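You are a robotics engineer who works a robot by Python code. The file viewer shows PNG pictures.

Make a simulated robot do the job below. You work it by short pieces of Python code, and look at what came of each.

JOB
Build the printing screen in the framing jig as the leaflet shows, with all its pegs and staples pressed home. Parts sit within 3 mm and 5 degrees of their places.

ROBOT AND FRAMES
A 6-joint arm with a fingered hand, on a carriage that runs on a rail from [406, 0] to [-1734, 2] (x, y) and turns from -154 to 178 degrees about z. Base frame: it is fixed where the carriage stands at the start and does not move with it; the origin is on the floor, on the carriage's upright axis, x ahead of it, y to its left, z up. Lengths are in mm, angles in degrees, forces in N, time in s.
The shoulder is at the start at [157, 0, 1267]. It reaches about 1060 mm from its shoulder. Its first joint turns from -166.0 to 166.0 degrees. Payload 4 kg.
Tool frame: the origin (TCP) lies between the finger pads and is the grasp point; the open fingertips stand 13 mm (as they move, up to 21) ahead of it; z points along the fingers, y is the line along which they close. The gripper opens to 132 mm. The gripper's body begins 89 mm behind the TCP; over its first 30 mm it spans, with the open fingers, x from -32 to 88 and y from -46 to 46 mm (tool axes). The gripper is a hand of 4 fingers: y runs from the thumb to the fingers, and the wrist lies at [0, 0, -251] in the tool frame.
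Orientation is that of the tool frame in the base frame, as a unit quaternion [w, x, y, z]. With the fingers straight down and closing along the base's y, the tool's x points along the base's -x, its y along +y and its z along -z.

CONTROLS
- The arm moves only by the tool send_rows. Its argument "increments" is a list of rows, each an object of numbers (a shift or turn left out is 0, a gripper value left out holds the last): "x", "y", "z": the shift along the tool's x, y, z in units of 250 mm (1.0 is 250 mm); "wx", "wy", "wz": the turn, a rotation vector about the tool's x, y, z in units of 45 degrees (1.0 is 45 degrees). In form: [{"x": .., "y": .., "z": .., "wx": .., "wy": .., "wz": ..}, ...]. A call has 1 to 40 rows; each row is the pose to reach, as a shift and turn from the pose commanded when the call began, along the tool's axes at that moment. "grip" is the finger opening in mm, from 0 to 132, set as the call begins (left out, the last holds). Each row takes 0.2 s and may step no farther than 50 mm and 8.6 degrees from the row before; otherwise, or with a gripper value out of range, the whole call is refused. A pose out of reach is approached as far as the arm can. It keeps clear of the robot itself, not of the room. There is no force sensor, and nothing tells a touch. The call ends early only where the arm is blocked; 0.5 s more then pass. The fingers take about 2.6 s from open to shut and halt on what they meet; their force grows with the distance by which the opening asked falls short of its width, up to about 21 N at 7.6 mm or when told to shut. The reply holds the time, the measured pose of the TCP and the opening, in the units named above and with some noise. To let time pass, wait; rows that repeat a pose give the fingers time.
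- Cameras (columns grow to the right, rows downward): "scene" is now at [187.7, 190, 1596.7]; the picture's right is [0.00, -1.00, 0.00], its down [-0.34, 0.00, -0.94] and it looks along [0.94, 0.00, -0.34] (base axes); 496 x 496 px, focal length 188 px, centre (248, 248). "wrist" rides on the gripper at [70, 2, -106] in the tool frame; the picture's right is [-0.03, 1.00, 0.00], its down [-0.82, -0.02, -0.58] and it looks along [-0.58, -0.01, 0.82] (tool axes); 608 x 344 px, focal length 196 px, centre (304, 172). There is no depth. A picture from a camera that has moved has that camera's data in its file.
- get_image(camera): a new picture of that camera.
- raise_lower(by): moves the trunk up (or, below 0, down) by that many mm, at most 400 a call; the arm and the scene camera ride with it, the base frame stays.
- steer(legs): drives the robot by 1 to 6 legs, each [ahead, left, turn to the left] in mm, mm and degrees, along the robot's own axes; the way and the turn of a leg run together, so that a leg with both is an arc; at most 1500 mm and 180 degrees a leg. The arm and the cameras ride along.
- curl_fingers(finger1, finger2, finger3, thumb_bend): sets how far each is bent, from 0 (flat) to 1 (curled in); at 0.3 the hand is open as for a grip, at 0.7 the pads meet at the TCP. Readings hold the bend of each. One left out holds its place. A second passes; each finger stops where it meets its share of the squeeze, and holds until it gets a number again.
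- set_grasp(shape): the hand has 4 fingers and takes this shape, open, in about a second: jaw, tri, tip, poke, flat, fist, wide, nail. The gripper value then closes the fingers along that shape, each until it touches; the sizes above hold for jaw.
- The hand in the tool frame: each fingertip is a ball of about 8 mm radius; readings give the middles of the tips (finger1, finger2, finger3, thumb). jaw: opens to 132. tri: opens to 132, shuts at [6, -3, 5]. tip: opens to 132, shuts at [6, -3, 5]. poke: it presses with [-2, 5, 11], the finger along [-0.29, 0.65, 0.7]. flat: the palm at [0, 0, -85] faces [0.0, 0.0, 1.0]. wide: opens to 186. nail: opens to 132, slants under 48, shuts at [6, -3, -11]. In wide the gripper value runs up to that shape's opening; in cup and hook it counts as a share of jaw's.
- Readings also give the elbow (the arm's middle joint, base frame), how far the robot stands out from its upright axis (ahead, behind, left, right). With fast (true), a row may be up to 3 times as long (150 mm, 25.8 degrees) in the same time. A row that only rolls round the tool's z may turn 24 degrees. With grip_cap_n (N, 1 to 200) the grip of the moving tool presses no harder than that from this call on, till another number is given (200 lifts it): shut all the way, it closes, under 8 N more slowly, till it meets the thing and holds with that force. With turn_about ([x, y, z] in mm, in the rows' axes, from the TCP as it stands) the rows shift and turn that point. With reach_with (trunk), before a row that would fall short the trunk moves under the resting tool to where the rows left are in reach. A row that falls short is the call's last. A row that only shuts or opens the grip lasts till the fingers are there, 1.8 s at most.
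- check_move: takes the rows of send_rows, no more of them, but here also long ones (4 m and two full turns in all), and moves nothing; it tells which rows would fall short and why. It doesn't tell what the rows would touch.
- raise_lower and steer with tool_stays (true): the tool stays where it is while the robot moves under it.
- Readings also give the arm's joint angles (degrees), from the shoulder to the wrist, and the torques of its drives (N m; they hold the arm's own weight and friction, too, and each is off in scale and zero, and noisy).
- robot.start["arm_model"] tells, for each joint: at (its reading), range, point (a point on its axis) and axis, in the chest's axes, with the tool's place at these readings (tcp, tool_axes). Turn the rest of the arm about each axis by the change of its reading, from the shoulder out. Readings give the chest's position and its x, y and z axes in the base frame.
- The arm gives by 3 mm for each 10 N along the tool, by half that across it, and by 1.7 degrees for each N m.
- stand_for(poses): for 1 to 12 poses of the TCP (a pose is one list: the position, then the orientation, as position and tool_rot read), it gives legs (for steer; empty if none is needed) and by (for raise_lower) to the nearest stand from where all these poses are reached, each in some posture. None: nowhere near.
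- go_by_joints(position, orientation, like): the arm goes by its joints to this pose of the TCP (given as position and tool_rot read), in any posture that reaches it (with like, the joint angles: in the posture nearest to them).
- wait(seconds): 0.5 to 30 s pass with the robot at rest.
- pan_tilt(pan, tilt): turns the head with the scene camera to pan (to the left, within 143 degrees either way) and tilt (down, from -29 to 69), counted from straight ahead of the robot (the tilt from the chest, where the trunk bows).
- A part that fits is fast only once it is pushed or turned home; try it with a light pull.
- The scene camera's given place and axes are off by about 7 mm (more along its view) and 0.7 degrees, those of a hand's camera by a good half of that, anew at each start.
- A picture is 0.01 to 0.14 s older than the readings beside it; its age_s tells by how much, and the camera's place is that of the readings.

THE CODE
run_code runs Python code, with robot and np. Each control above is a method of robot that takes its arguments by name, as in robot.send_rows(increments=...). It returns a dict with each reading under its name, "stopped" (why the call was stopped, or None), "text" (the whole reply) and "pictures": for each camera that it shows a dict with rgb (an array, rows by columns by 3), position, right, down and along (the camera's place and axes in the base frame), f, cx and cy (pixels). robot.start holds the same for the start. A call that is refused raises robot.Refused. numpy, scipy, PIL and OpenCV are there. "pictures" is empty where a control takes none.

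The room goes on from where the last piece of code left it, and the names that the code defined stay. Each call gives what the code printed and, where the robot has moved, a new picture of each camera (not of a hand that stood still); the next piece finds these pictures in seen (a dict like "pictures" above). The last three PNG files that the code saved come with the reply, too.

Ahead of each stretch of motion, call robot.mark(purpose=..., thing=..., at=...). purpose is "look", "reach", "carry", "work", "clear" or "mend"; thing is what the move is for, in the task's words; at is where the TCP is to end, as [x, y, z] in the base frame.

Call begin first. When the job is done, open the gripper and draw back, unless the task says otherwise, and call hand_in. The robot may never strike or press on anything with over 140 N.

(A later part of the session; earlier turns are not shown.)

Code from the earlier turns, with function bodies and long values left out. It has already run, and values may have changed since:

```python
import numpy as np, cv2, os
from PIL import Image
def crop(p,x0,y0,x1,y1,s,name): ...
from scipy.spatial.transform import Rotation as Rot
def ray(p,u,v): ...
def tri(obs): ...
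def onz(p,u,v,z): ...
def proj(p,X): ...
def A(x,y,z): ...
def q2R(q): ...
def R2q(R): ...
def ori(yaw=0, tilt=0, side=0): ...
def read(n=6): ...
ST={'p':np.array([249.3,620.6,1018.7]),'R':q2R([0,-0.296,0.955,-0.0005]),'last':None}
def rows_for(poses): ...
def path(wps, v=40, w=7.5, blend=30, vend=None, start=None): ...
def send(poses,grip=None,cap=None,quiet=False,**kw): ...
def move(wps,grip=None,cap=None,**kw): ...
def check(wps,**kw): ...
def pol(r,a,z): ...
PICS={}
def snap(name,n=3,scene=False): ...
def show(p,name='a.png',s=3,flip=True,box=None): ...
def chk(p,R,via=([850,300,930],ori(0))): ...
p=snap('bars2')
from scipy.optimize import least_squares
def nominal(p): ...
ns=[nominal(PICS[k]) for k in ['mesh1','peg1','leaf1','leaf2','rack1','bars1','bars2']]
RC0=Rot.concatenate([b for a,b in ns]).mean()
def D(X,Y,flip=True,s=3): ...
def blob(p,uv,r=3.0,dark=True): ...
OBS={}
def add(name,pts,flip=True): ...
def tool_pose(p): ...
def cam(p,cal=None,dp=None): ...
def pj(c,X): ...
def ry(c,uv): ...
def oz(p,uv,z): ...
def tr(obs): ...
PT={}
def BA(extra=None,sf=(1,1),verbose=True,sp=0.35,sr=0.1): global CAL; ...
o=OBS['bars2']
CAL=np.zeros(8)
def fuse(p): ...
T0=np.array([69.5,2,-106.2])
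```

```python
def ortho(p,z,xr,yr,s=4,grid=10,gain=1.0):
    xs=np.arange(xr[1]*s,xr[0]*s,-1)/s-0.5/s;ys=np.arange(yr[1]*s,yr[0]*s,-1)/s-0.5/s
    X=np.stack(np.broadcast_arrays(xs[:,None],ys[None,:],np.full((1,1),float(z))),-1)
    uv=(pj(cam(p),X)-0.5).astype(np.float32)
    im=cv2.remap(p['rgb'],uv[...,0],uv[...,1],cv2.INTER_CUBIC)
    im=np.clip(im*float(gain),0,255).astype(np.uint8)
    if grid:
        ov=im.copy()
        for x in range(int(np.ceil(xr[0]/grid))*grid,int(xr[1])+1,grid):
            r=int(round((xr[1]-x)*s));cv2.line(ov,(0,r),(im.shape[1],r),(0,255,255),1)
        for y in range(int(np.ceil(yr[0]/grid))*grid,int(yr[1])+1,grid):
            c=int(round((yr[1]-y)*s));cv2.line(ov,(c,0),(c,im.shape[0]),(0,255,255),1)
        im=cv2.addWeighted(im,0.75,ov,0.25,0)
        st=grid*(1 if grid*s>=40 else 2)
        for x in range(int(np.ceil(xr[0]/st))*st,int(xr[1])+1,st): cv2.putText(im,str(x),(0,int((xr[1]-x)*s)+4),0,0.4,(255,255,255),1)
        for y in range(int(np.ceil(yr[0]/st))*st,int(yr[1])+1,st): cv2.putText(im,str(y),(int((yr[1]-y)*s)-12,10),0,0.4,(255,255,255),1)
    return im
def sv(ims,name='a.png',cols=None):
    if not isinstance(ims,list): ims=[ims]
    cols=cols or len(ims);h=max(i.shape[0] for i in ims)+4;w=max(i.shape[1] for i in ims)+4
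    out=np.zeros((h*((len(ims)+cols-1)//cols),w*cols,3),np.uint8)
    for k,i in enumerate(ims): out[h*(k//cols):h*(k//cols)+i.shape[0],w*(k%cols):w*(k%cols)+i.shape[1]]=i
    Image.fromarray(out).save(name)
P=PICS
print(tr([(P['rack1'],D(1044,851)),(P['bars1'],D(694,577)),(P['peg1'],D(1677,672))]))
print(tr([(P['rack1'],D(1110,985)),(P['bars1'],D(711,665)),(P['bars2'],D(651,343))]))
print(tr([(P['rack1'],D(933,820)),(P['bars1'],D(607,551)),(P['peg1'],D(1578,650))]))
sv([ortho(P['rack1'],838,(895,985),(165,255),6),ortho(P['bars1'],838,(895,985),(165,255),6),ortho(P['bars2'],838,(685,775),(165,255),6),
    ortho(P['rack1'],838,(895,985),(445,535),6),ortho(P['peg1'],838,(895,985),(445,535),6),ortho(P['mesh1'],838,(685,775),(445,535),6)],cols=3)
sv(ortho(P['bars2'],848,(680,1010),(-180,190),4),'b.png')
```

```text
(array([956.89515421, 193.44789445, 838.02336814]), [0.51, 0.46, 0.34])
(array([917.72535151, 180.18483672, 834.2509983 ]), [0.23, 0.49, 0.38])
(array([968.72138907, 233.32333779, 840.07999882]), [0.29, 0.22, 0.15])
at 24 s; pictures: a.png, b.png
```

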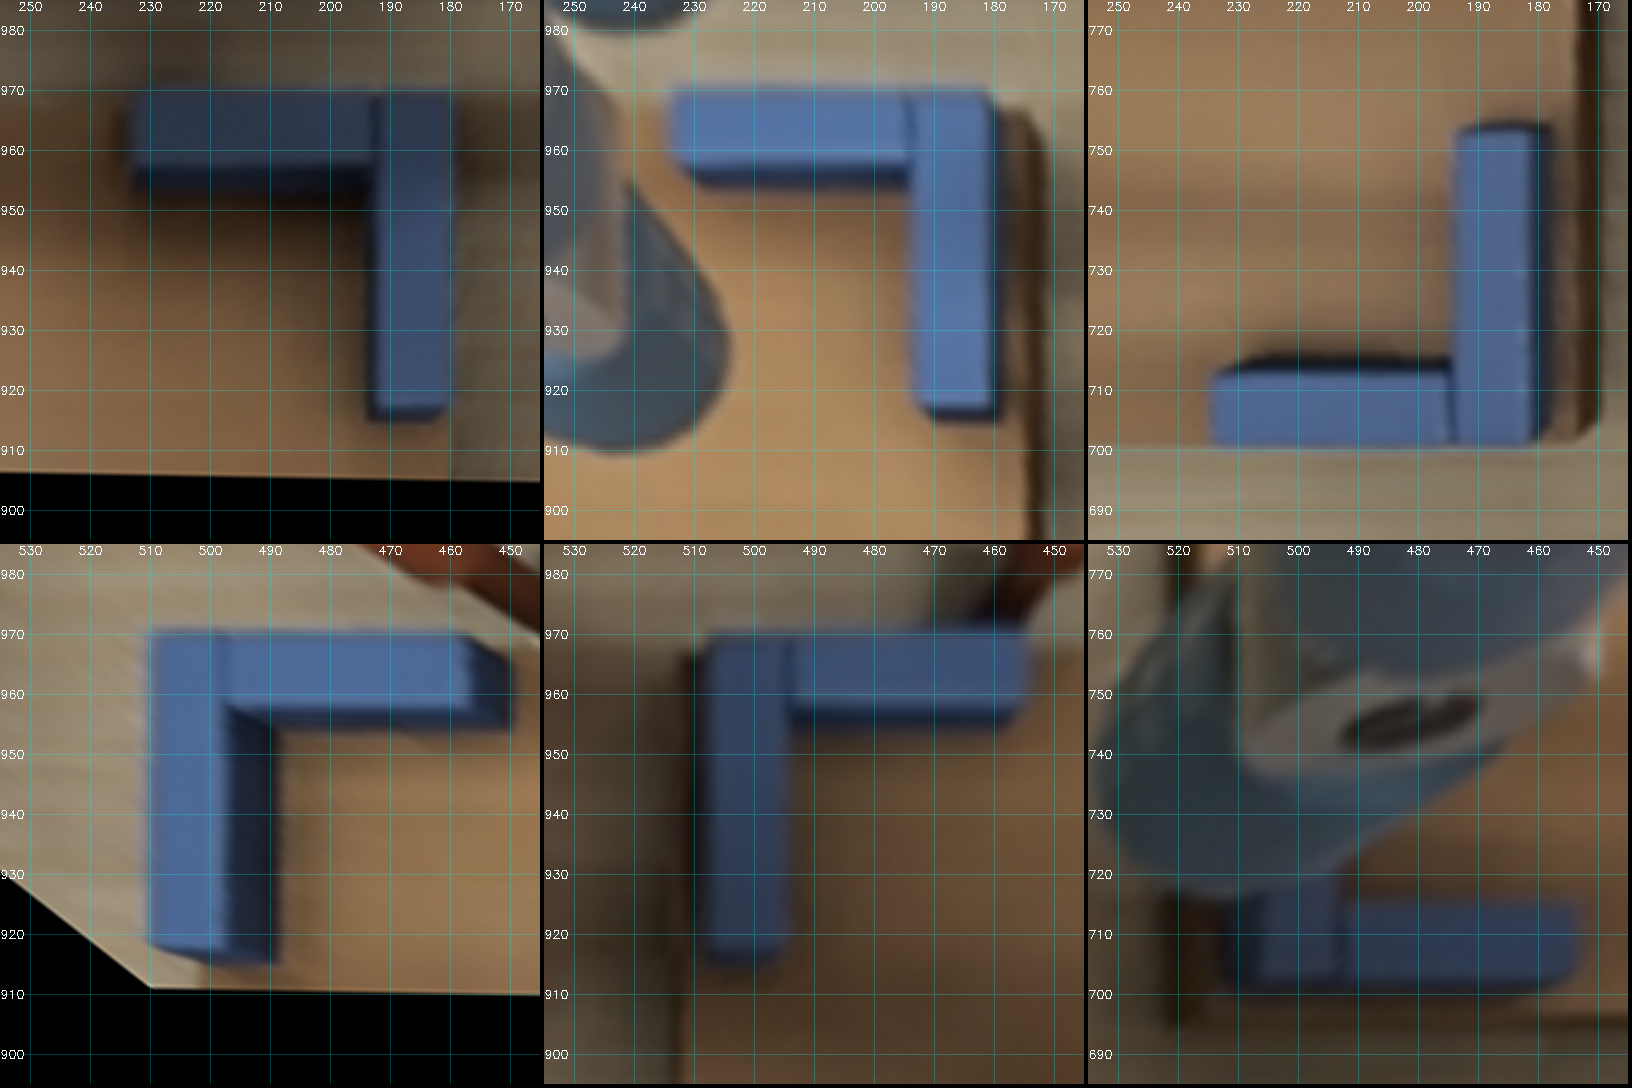

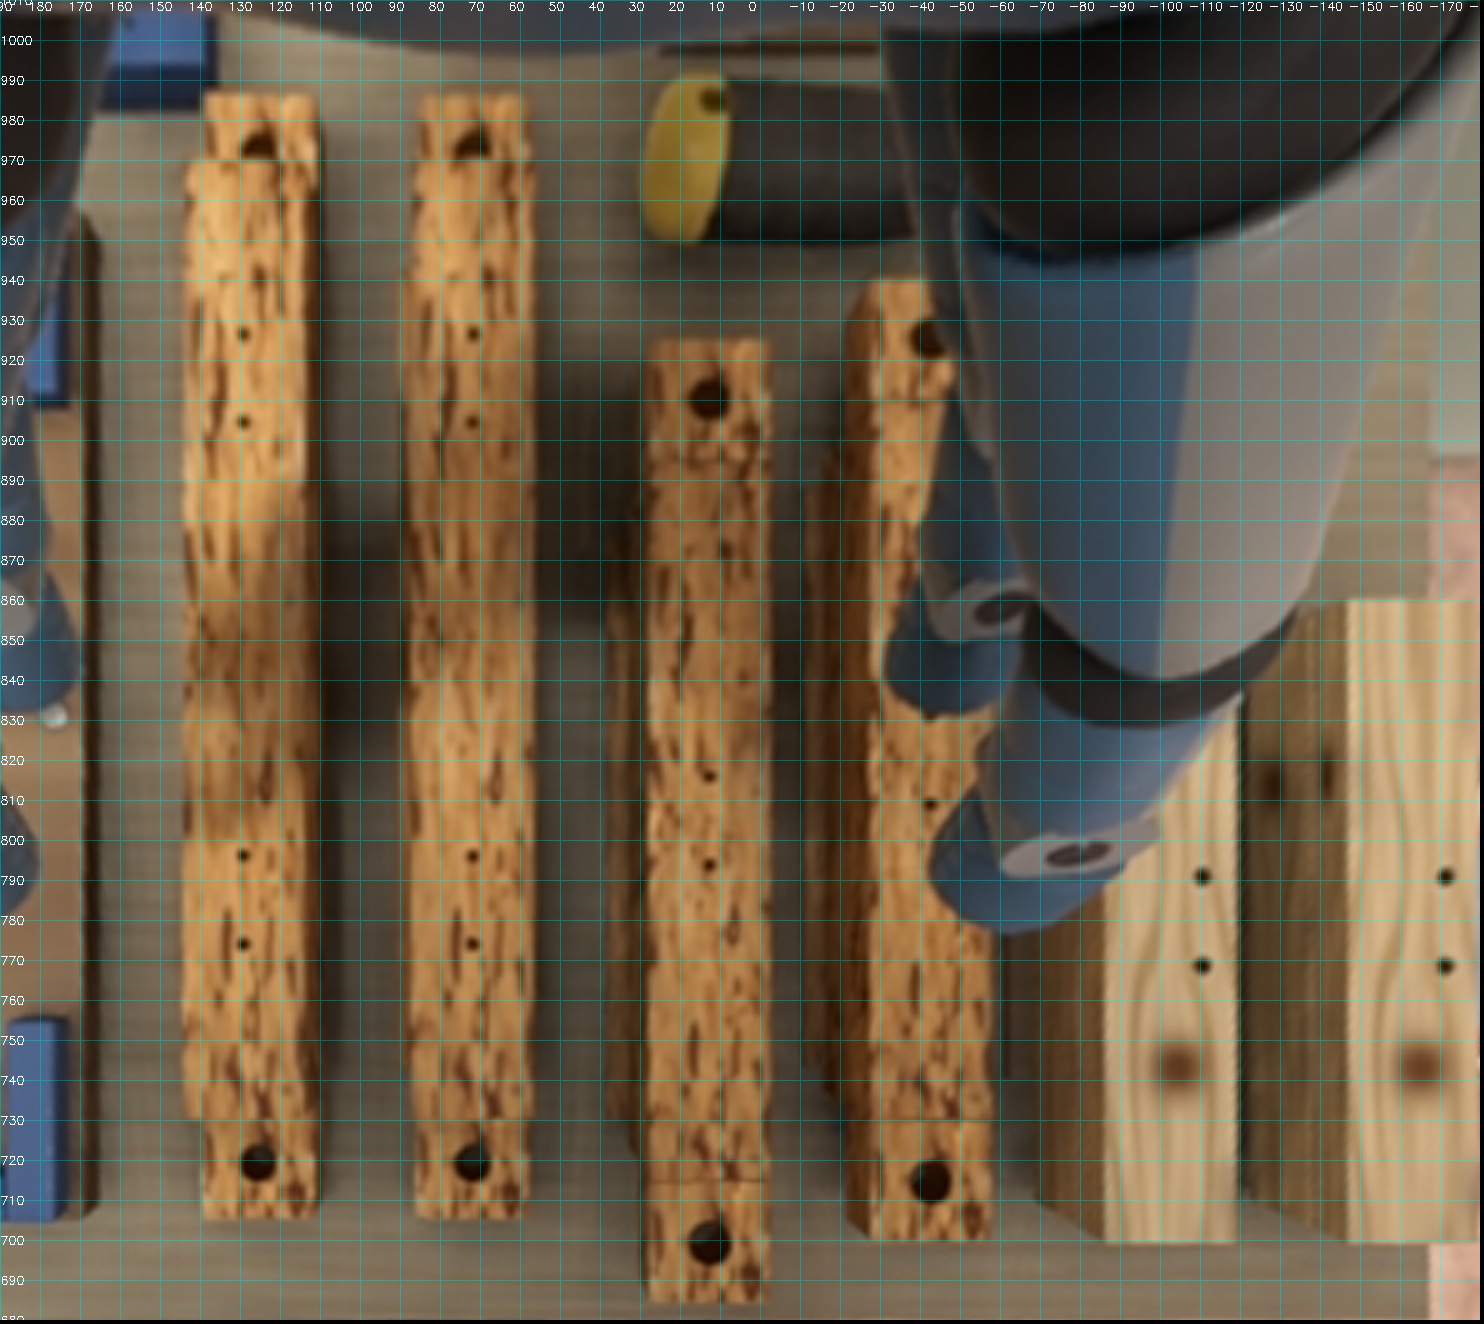

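```python
for n,o in dict(p1=[('peg1',D(953,778)),('mesh1',D(687,657,False))],p2=[('peg1',D(1076,497)),('bars1',D(197,379)),('bars2',D(18,23))],
  p3=[('peg1',D(1130,614)),('rack1',D(350,775)),('bars1',D(78,515))],p4=[('peg1',D(1418,612)),('rack1',D(720,769)),('bars2',D(313,185))],
  p1b=[('peg1',D(950,817)),('mesh1',D(703,617,False))],p2b=[('bars1',D(262,422)),('bars2',D(118,88))],p3b=[('rack1',D(392,828)),('bars1',D(165,555)),('bars2',D(90,238))]).items():
    X,e=tr([(P[a],b) for a,b in o]);print(n,X.round(1),e)
def zoom(p,box,s=10,flip=True,gain=1):
    # box in displayed 3x flipped coords
    u0,v0=D(box[2],box[3],flip);u1,v1=D(box[0],box[1],flip)
    u0,u1=sorted([int(u0),int(u1)]);v0,v1=sorted([int(v0),int(v1)])
    im=cv2.resize(p['rgb'][max(v0,0):v1,max(u0,0):u1],None,fx=s,fy=s,interpolation=cv2.INTER_CUBIC)
    im=np.clip(im*float(gain),0,255).astype(np.uint8)
    return np.ascontiguousarray(im[::-1,::-1] if flip else im)
sv([zoom(P['bars1'],(20,340,420,600),7,gain=1.3),zoom(P['bars2'],(0,0,400,260),7,gain=1.3),zoom(P['rack1'],(1100,720,1500,980),7,gain=1.3),zoom(P['bars1'],(1050,580,1450,840),7,gain=1.3)],cols=2)
```

```text
p1 [905.7 545.4 854.9] [0.2, 0.12]
p2 [1066.6  463.1  855.8] [0.26, 0.3, 0.21]
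p3 [981.5 454.6 856.1] [0.64, 0.25, 0.57]
p4 [980.3 314.5 856.1] [0.6, 0.7, 1.11]
p1b [902.4 546.2 822.4] [0.45, 0.28]
p2b [1065.8  457.6  825.2] [0.55, 0.65]
p3b [983.3 456.  819.6] [1.26, 0.54, 1.08]
at 24 s; pictures: a.png
```

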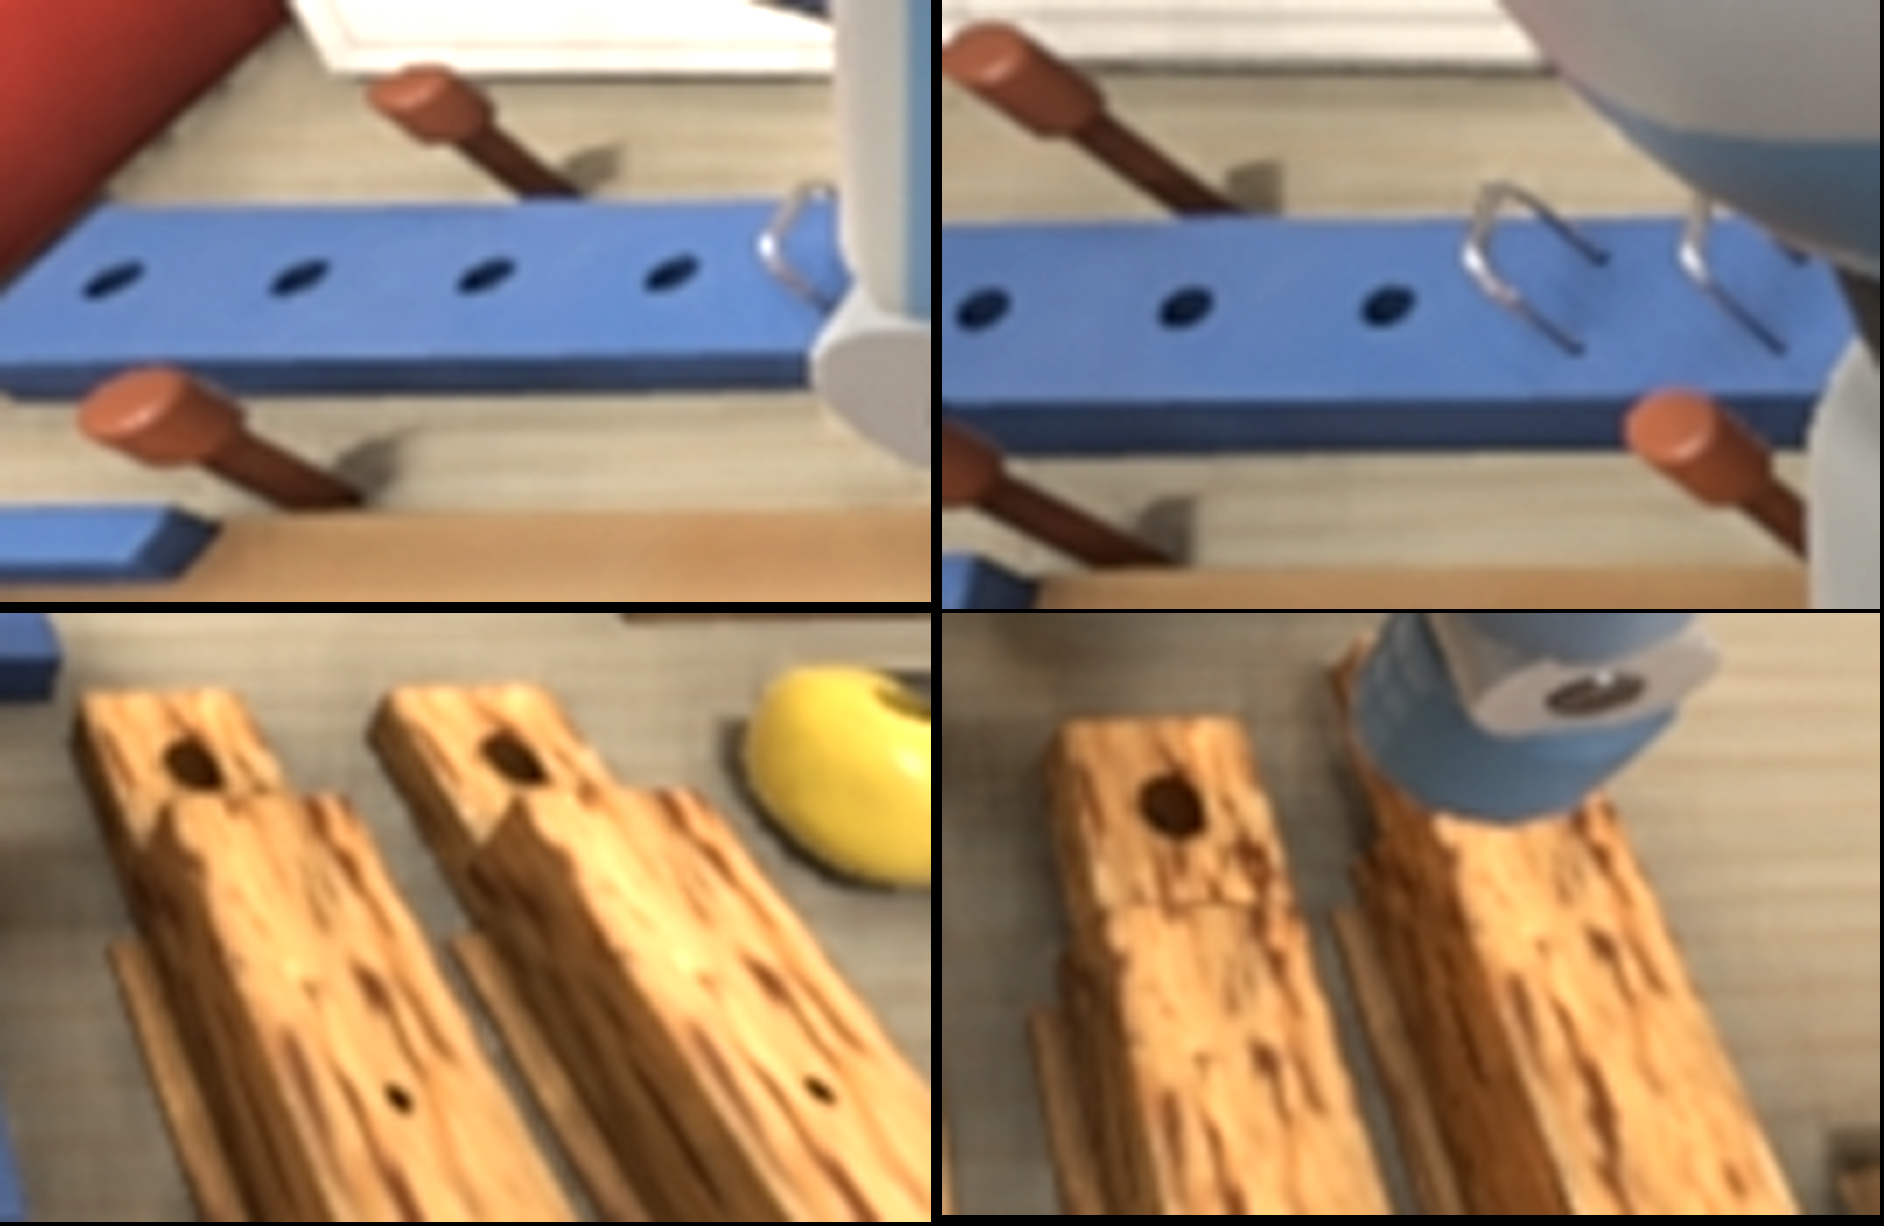

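```python
robot.mark(purpose="reach",thing="long frame bar 1",at=[870,129,842])
r=move([([870,128.5,890],ori(0)),([870,128.5,875],ori(0),20)],grip=44)
print(r['fingertips'],r['bend'])
p=snap('g1');fuse(p);show(p,'a.png')
```

```text
t 25.9 cmd [870.  128.5 875. ] err [1.5 2.5 0.8] rot err [0.   0.11 0.  ] w 53.5 stopped None
[[17.8, 31.4, 6.7], [-17.9, 32.2, 6.4], [-18.0, -32.1, 6.2], [17.9, -37.6, 6.1]] [0.55, 0.55, 0.55, 0.52]
at 26 s; pictures: scene, wrist, a.png
```

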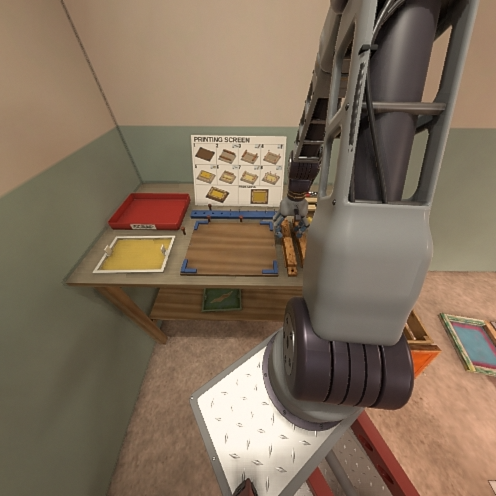

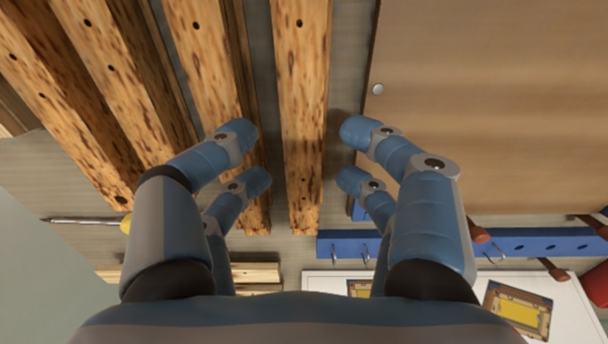

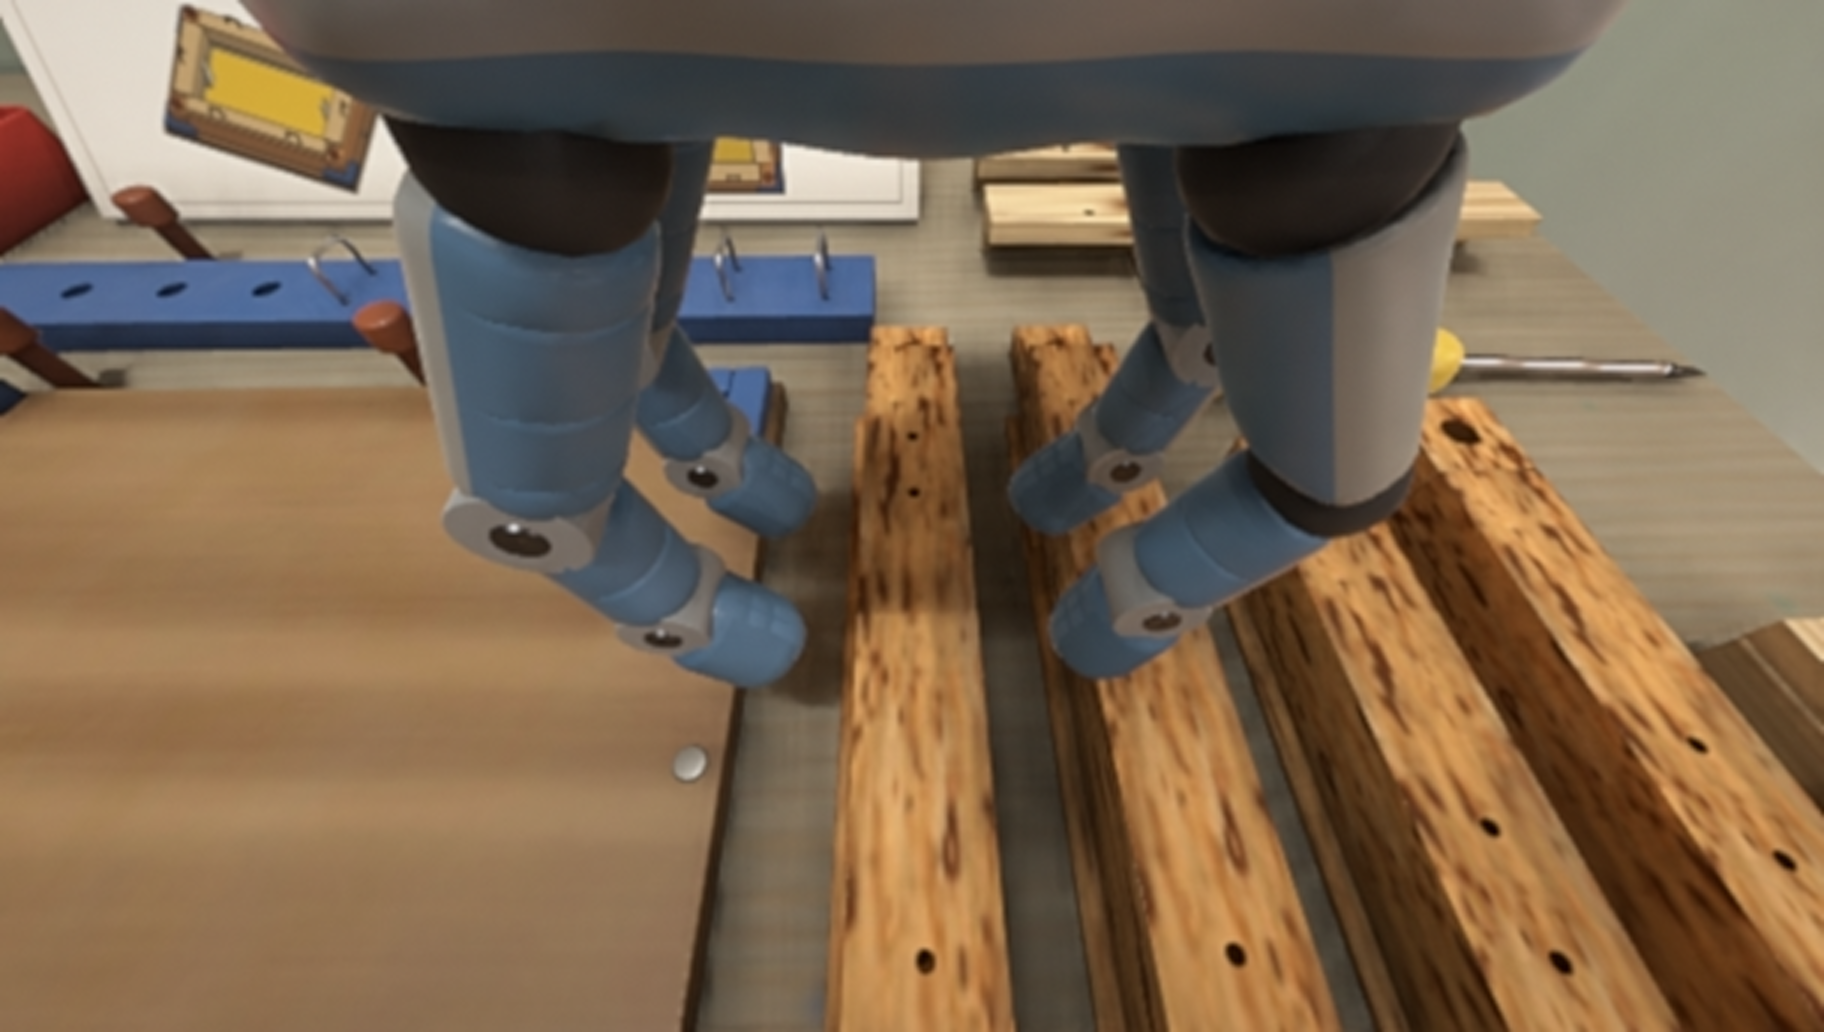

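```python
r=robot.wait(seconds=0.5);ST['last']=r
print(r['position'],r['tool_rot'],r['gripper_width'],r['fingertips'])
p=snap('g1');print(tool_pose(p)[0]);fuse(p)
def tcam(): return (T0+CAL[:3],(RC0*Rot.from_rotvec(np.radians(CAL[3:6]))).as_matrix(),196.4*(1+CAL[6]/100),CAL[7]/100)
def ontool(uv,axis,val):
    o,d=ry(tcam(),uv);return o+d*(val-o[axis])/d[axis]
im=cv2.resize(p['rgb'],None,fx=3,fy=3,interpolation=cv2.INTER_CUBIC)
def drawball(im,c,X,rad,s=3,col=(255,255,0)):
    X=np.array(X,float);d=X-c[0];L=np.linalg.norm(d);d/=L;a=np.cross(d,[0.3,0.5,0.1]);a/=np.linalg.norm(a);b=np.cross(d,a)
    t=np.linspace(0,6.28,40)[:,None];pts=pj(c,X+rad*(np.cos(t)*a+np.sin(t)*b))*s
    cv2.polylines(im,[np.round(pts-0.5).astype(np.int32)],True,col,1)
for t in r['fingertips']: drawball(im,tcam(),t,8)
Image.fromarray(np.ascontiguousarray(im[::-1,::-1])).save('a.png')
print(ontool(D(663,637),0,27),ontool(D(520,540),0,28),ontool(D(1160,621),0,27),ontool(D(702,477),0,-9),ontool(D(1125,471),0,-9))
for k in ['b1a','b1b','h2','h3','h4','scR']: print(k,(np.array([1824,1032])-3*pj(cam(p),PT[k])).round(1))
```

```text
[871.6, 130.8, 876.0] [-0.001, 0.0, 1.0, 0.0] 43.9 [[17.9, 29.1, 5.6], [-18.6, 29.1, 5.5], [-17.8, -28.6, 4.7], [17.7, -32.3, 4.5]]
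[871.6400804  129.15297939 875.35982707]
[ 27.          45.14311091 -10.70392626] [ 28.          52.08231288 -44.10668132] [ 27.         -42.52738301 -14.00267327] [ -9.          44.75373935 -11.38351608] [ -9.         -45.31760087 -11.52359813]
b1a [913.1 439.4]
b1b [914.5 495.5]
h2 [ 75.6 292.4]
h3 [170.7 291.7]
h4 [265.5 290.9]
scR [690.7 765.7]
at 26 s; pictures: scene, wrist, a.png
```

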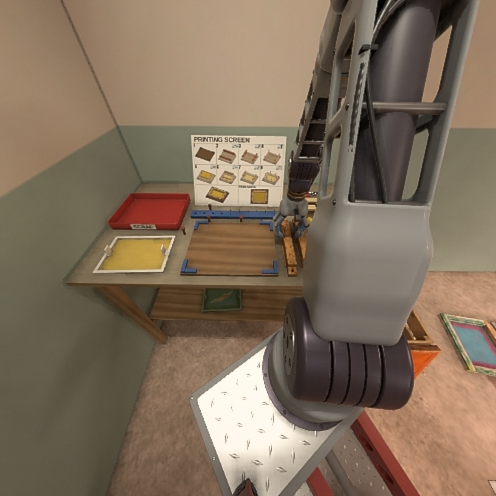

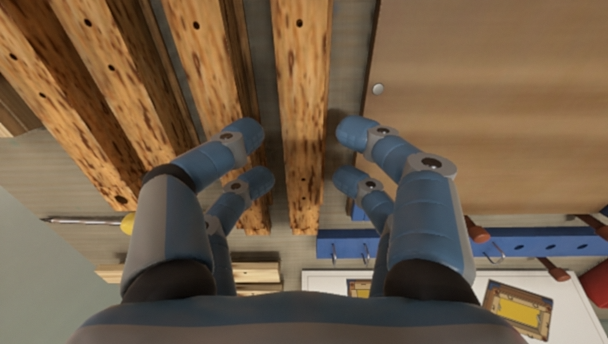

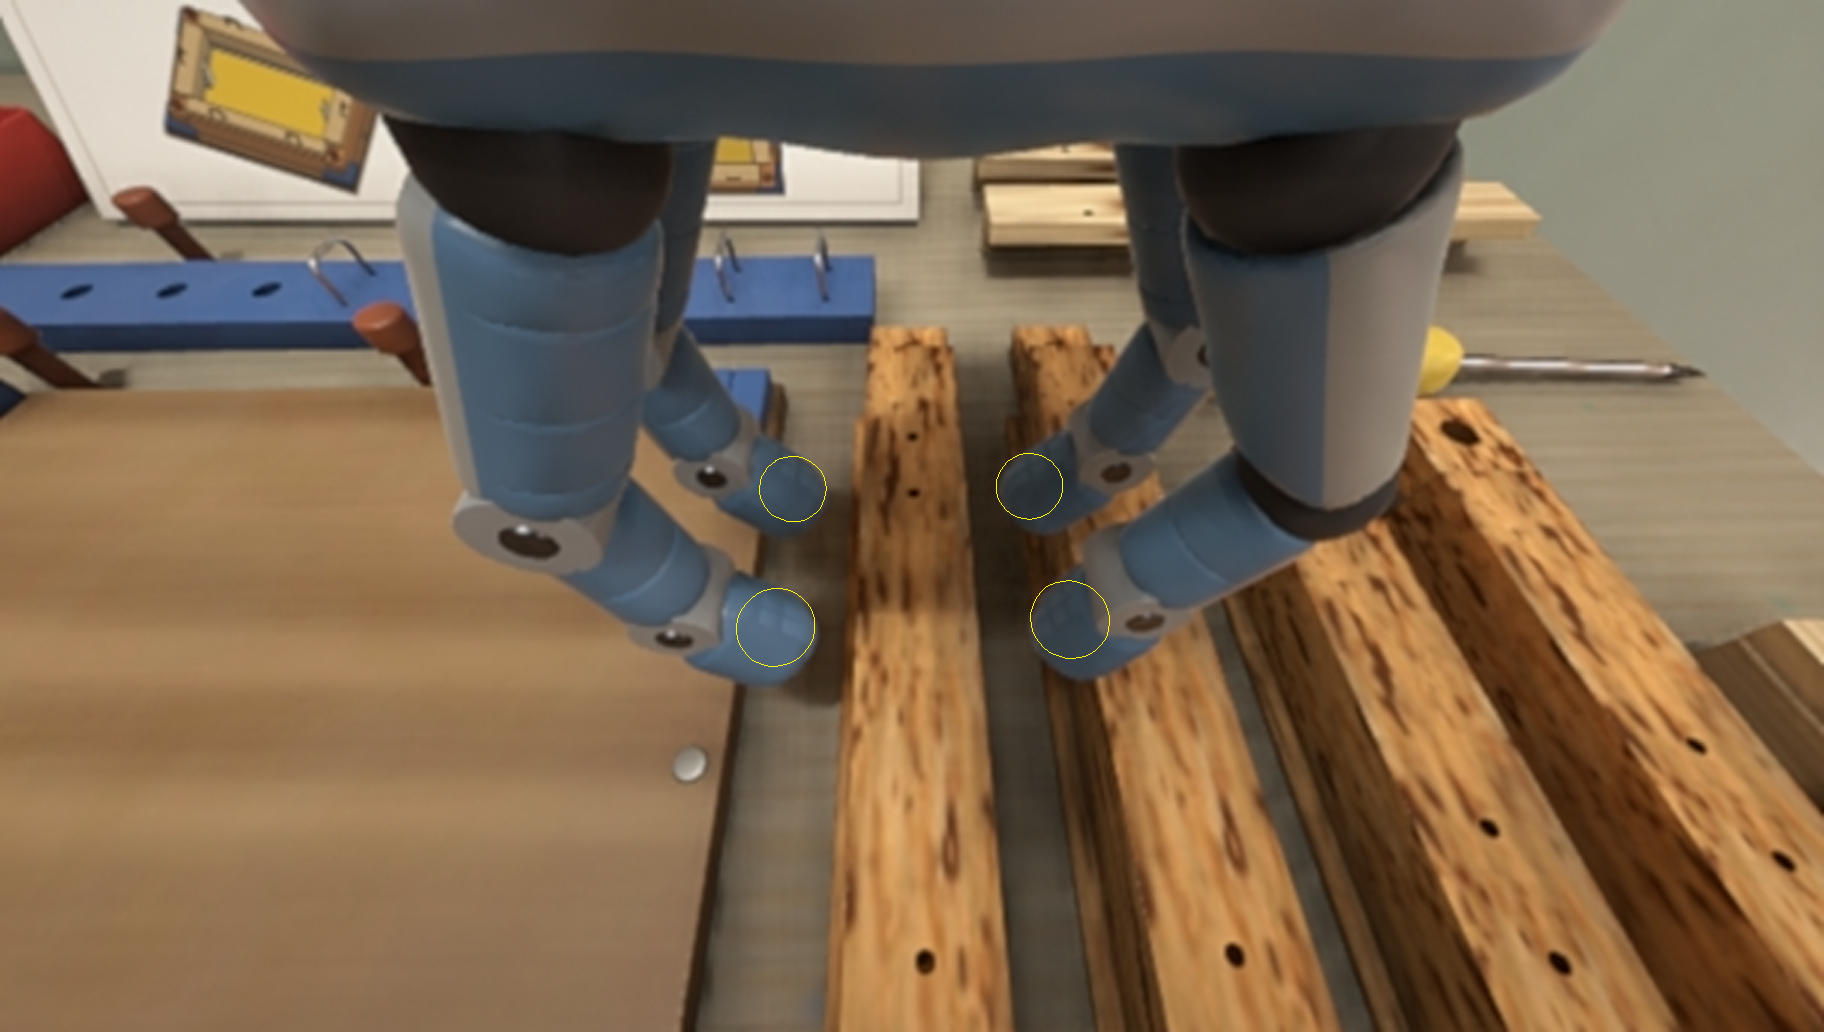

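```python
add('g1',dict(h2=(76,291,6),h3=(172,290,6),h4=(266,289,6),b1a=(912,437,2.5),b1b=(913,493,2.5),b1c=(925,961,5),b2c=(1235,955,5),b3a=(1490,828,5),b3b=(1561,962,6),b4a=(1696,745,5),b4b=(1784,860,6),scR=(689,764),lBR=(919,220),lBL=(103,216)))
for mode in ['pic','read','cmd','fuse']:
    for k in OBS:
        p=P[k];p.pop('dp',None)
        if mode=='pic': p['tp'],p['tR']=tool_pose(p)
        elif mode=='read': p['tp'],p['tR']=p['mp'],p['mR']
        elif mode=='cmd': p['tp'],p['tR']=p['cp'],p['cR']
        else: fuse(p)
    print(mode);BA(verbose=False,sp=1,sr=0.3)
    print(np.array([P[k]['dp'] for k in OBS]).round(2))
```

```text
pic
cal [ 1.29 -0.06 -1.38 -0.03  0.32 -0.25  0.25  0.01] sd [2.16 3.   1.77 0.27 0.17 0.16 0.51 0.12] rms 0.29
[[ 0.51 -0.24 -0.4   0.11 -0.13 -0.04]
 [ 0.13  0.08  0.01  0.08 -0.15  0.02]
 [-0.63  0.03 -0.28  0.14  0.23  0.05]
 [ 0.19 -0.01 -0.11 -0.07 -0.02  0.09]
 [ 0.11 -0.38  0.4  -0.06  0.03  0.02]
 [ 0.    0.19  0.6  -0.09 -0.02 -0.07]
 [ 0.01  0.04 -0.18 -0.06 -0.    0.05]
 [-0.35  0.29 -0.03  0.    0.05  0.12]]
read
cal [ 0.74 -0.02 -1.45 -0.16  0.33 -0.25  0.22  0.01] sd [2.14 3.   1.77 0.28 0.17 0.16 0.51 0.12] rms 0.31
[[-0.01  0.35 -0.38  0.09 -0.03  0.1 ]
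 [ 0.16 -0.18 -0.04  0.09 -0.12  0.04]
 [ 0.03  0.6   0.4   0.17  0.08  0.02]
 [-0.14 -0.49  0.12 -0.04  0.01  0.08]
 [ 0.61  0.49  0.33  0.06 -0.    0.09]
 [ 0.22 -0.25  0.58 -0.21 -0.08 -0.15]
 [-0.23  0.07 -0.6  -0.07  0.06 -0.08]
 [-0.65 -0.58 -0.42  0.07 -0.    0.05]]
cmd
cal [ 0.36 -0.03 -1.98 -0.13  0.62 -0.16  0.1   0.01] sd [2.12 3.   1.78 0.28 0.18 0.16 0.5  0.12] rms 0.32
[[ 0.53  0.13 -0.5   0.23 -0.14  0.21]
 [ 0.    0.09 -0.07  0.1  -0.1   0.03]
 [-0.32 -0.26  0.47  0.07  0.1  -0.15]
 [-0.27 -0.64  0.59  0.06 -0.1   0.17]
 [ 0.09 -0.11 -0.01  0.05  0.03  0.05]
 [-0.14 -0.13  0.29 -0.13  0.03 -0.13]
 [-0.2   0.31 -0.79 -0.04  0.05 -0.  ]
 [ 0.31  0.61 -0.01 -0.07  0.06  0.03]]
fuse
cal [ 1.01 -0.04 -1.44 -0.1   0.32 -0.25  0.23  0.01] sd [2.14 3.   1.76 0.27 0.17 0.16 0.51 0.12] rms 0.29
[[ 0.25  0.05 -0.39  0.1  -0.08  0.03]
 [ 0.14 -0.05 -0.02  0.08 -0.13  0.03]
 [-0.29  0.31  0.06  0.16  0.15  0.04]
 [ 0.03 -0.25  0.01 -0.06 -0.01  0.09]
 [ 0.36  0.05  0.37  0.    0.01  0.06]
 [ 0.11 -0.03  0.59 -0.15 -0.05 -0.11]
 [-0.1   0.06 -0.38 -0.06  0.03 -0.01]
 [-0.5  -0.14 -0.22  0.04  0.02  0.08]]
at 26 s; pictures: none, as the robot has not moved
```

```python
BA(verbose=False,sp=0.4,sr=0.1)
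e=np.mean([P[k]['tp']+P[k]['dp'][:3]-P[k]['cp'] for k in ['bars1','bars2','g1']],0);print(e)
ST['p']=ST['p']+e
for k in ['b1a','b1b','b1c','b2a','b2b','b2c','b3a','b3b','b4a','b4b','b3F']: print(k,PT[k].round(1))
r=move([([870,129.3,860],ori(0),12),([870,129.3,845],ori(0),8)],grip=36)
print(r['fingertips'])
r=send([(ST['p'],ST['R'])],grip=0,cap=20)
print(r['fingertips'],r['gripper_width'])
p=snap('g1c');fuse(p);show(p,'a.png')
```

```text
cal [ 1.19 -0.16 -2.49 -0.09  0.31 -0.36  0.19  0.03] sd [1.4  3.   0.93 0.17 0.08 0.07 0.36 0.08] rms 0.38
[0.81515812 0.92612562 0.48275582]
b1a [926.8 129.1 848.5]
b1b [904.8 129.1 848.6]
b1c [796.4 129.1 848.5]
b2a [927.   71.8 847.8]
b2b [904.9  71.9 848. ]
b2c [796.3  72.  848.7]
b3a [816.2  13.5 849.4]
b3b [794.1  13.2 849.1]
b4a [831.3 -41.7 849.1]
b4b [809.2 -41.6 849.2]
b3F [910.7  12.6 847.7]
t 27.8 cmd [870.  129.3 845. ] err [0.9 0.9 2.1] rot err [-0.23  0.   -0.11] w 36.4 stopped None
[[18.1, 26.4, 4.4], [-17.5, 26.4, 4.7], [-17.8, -24.1, 5.6], [18.3, -25.5, 4.9]]
t 28.9 cmd [870.  129.3 845. ] err [1.1 1.2 1.4] rot err [-0.23  0.    0.  ] w 25.9 stopped None
[[18.3, 20.2, 5.0], [-18.5, 19.8, 5.3], [-17.7, -19.7, 4.5], [18.5, -19.8, 4.9]] 25.9
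at 29 s; pictures: scene, wrist, a.png
```

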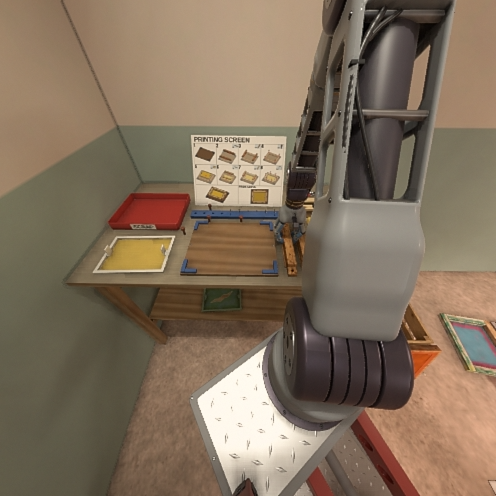

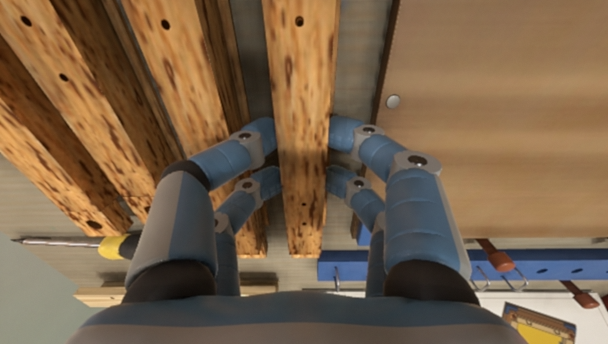

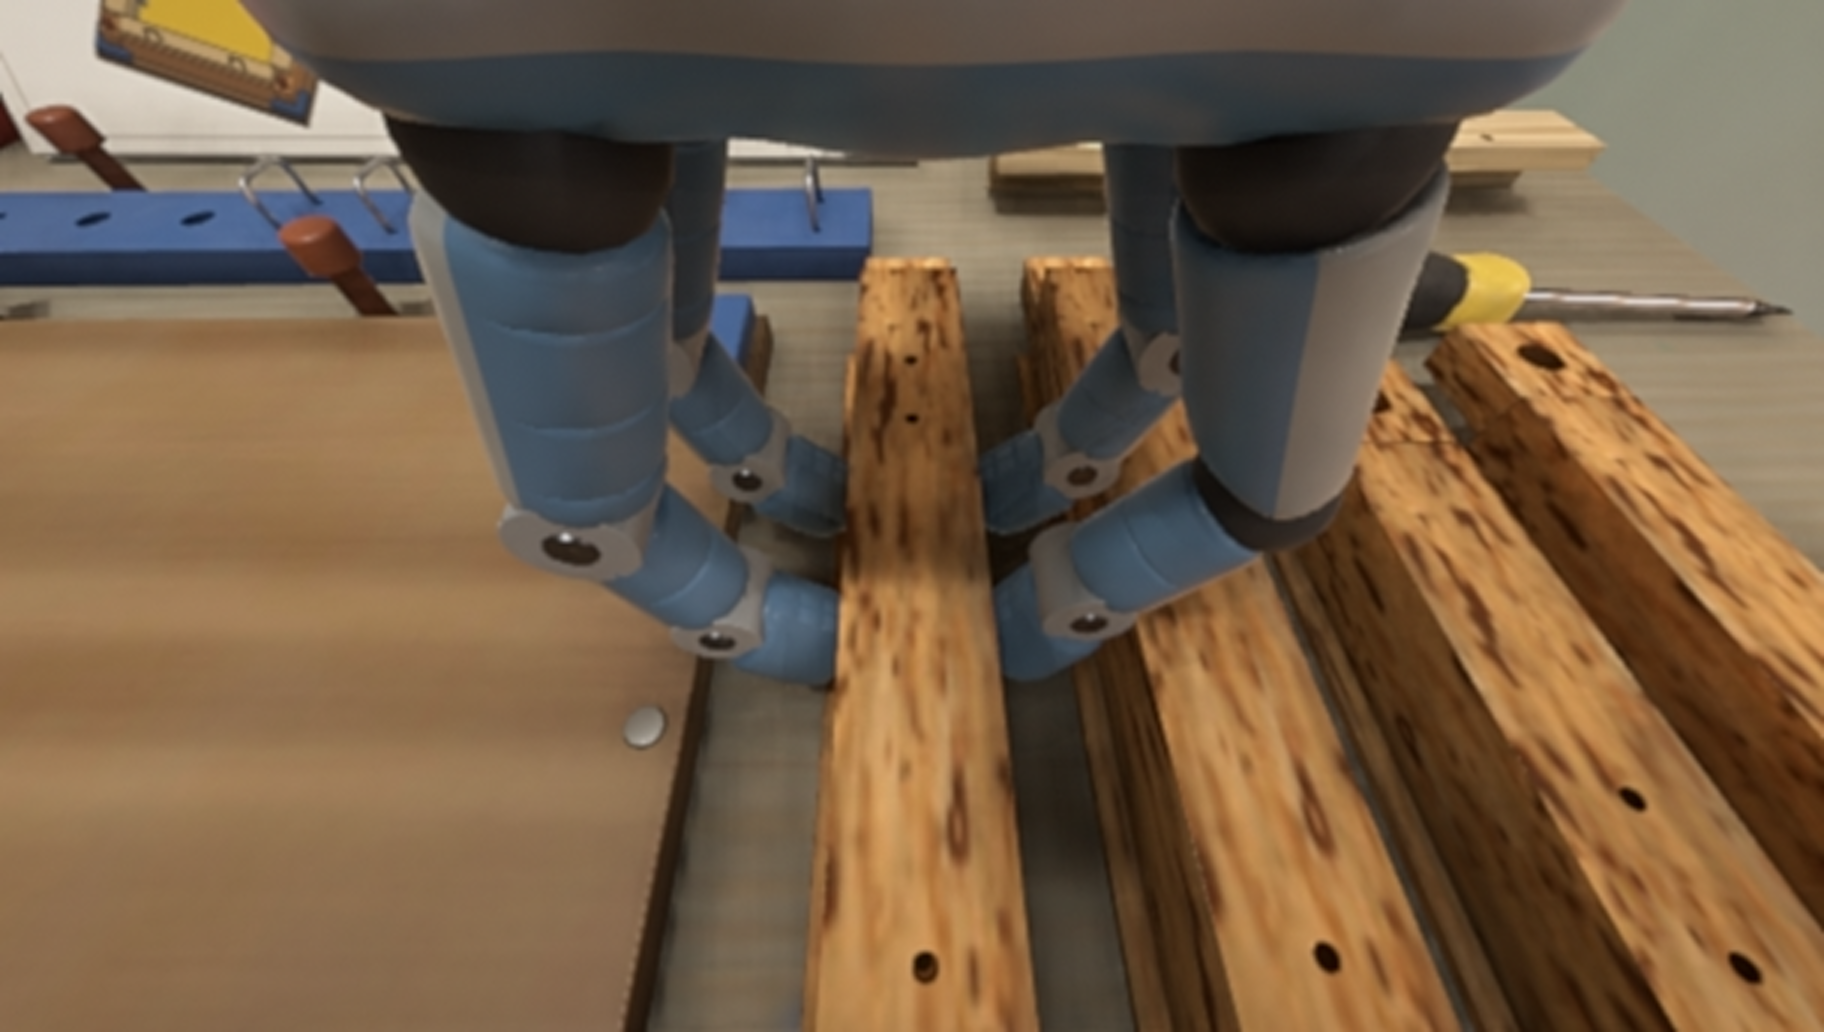

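```python
add('g1c',dict(h3=(93,218,6),h4=(198,218,6),b2c=(1327,957,6),b3a=(1632,799,6),b3b=(1745,968,7),scR=(644,726)))
robot.mark(purpose="carry",thing="long frame bar 1",at=[940,365,854])
r=move([([870,129.3,865],ori(0),12),([872,135,905],ori(0),25),([905,320,905],ori(75)),([940,364.5,900],ori(90)),([940,364.5,885],ori(90),15)])
print(r['fingertips'],r['joint angles'])
p=snap('c1');fuse(p);show(p,'a.png')
```

```text
t 32.9 cmd [940.  364.5 885. ] err [ 1.6  0.5 -0.4] rot err [ 0.08 -0.24  0.  ] w 25.6 stopped None
[[18.3, 20.2, 5.0], [-18.5, 19.8, 5.3], [-17.7, -19.7, 4.5], [18.5, -19.8, 4.9]] [13.4, 37.0, 0.0, 102.1, 0.0, 40.7, -159.0]
at 33 s; pictures: scene, wrist, a.png
```

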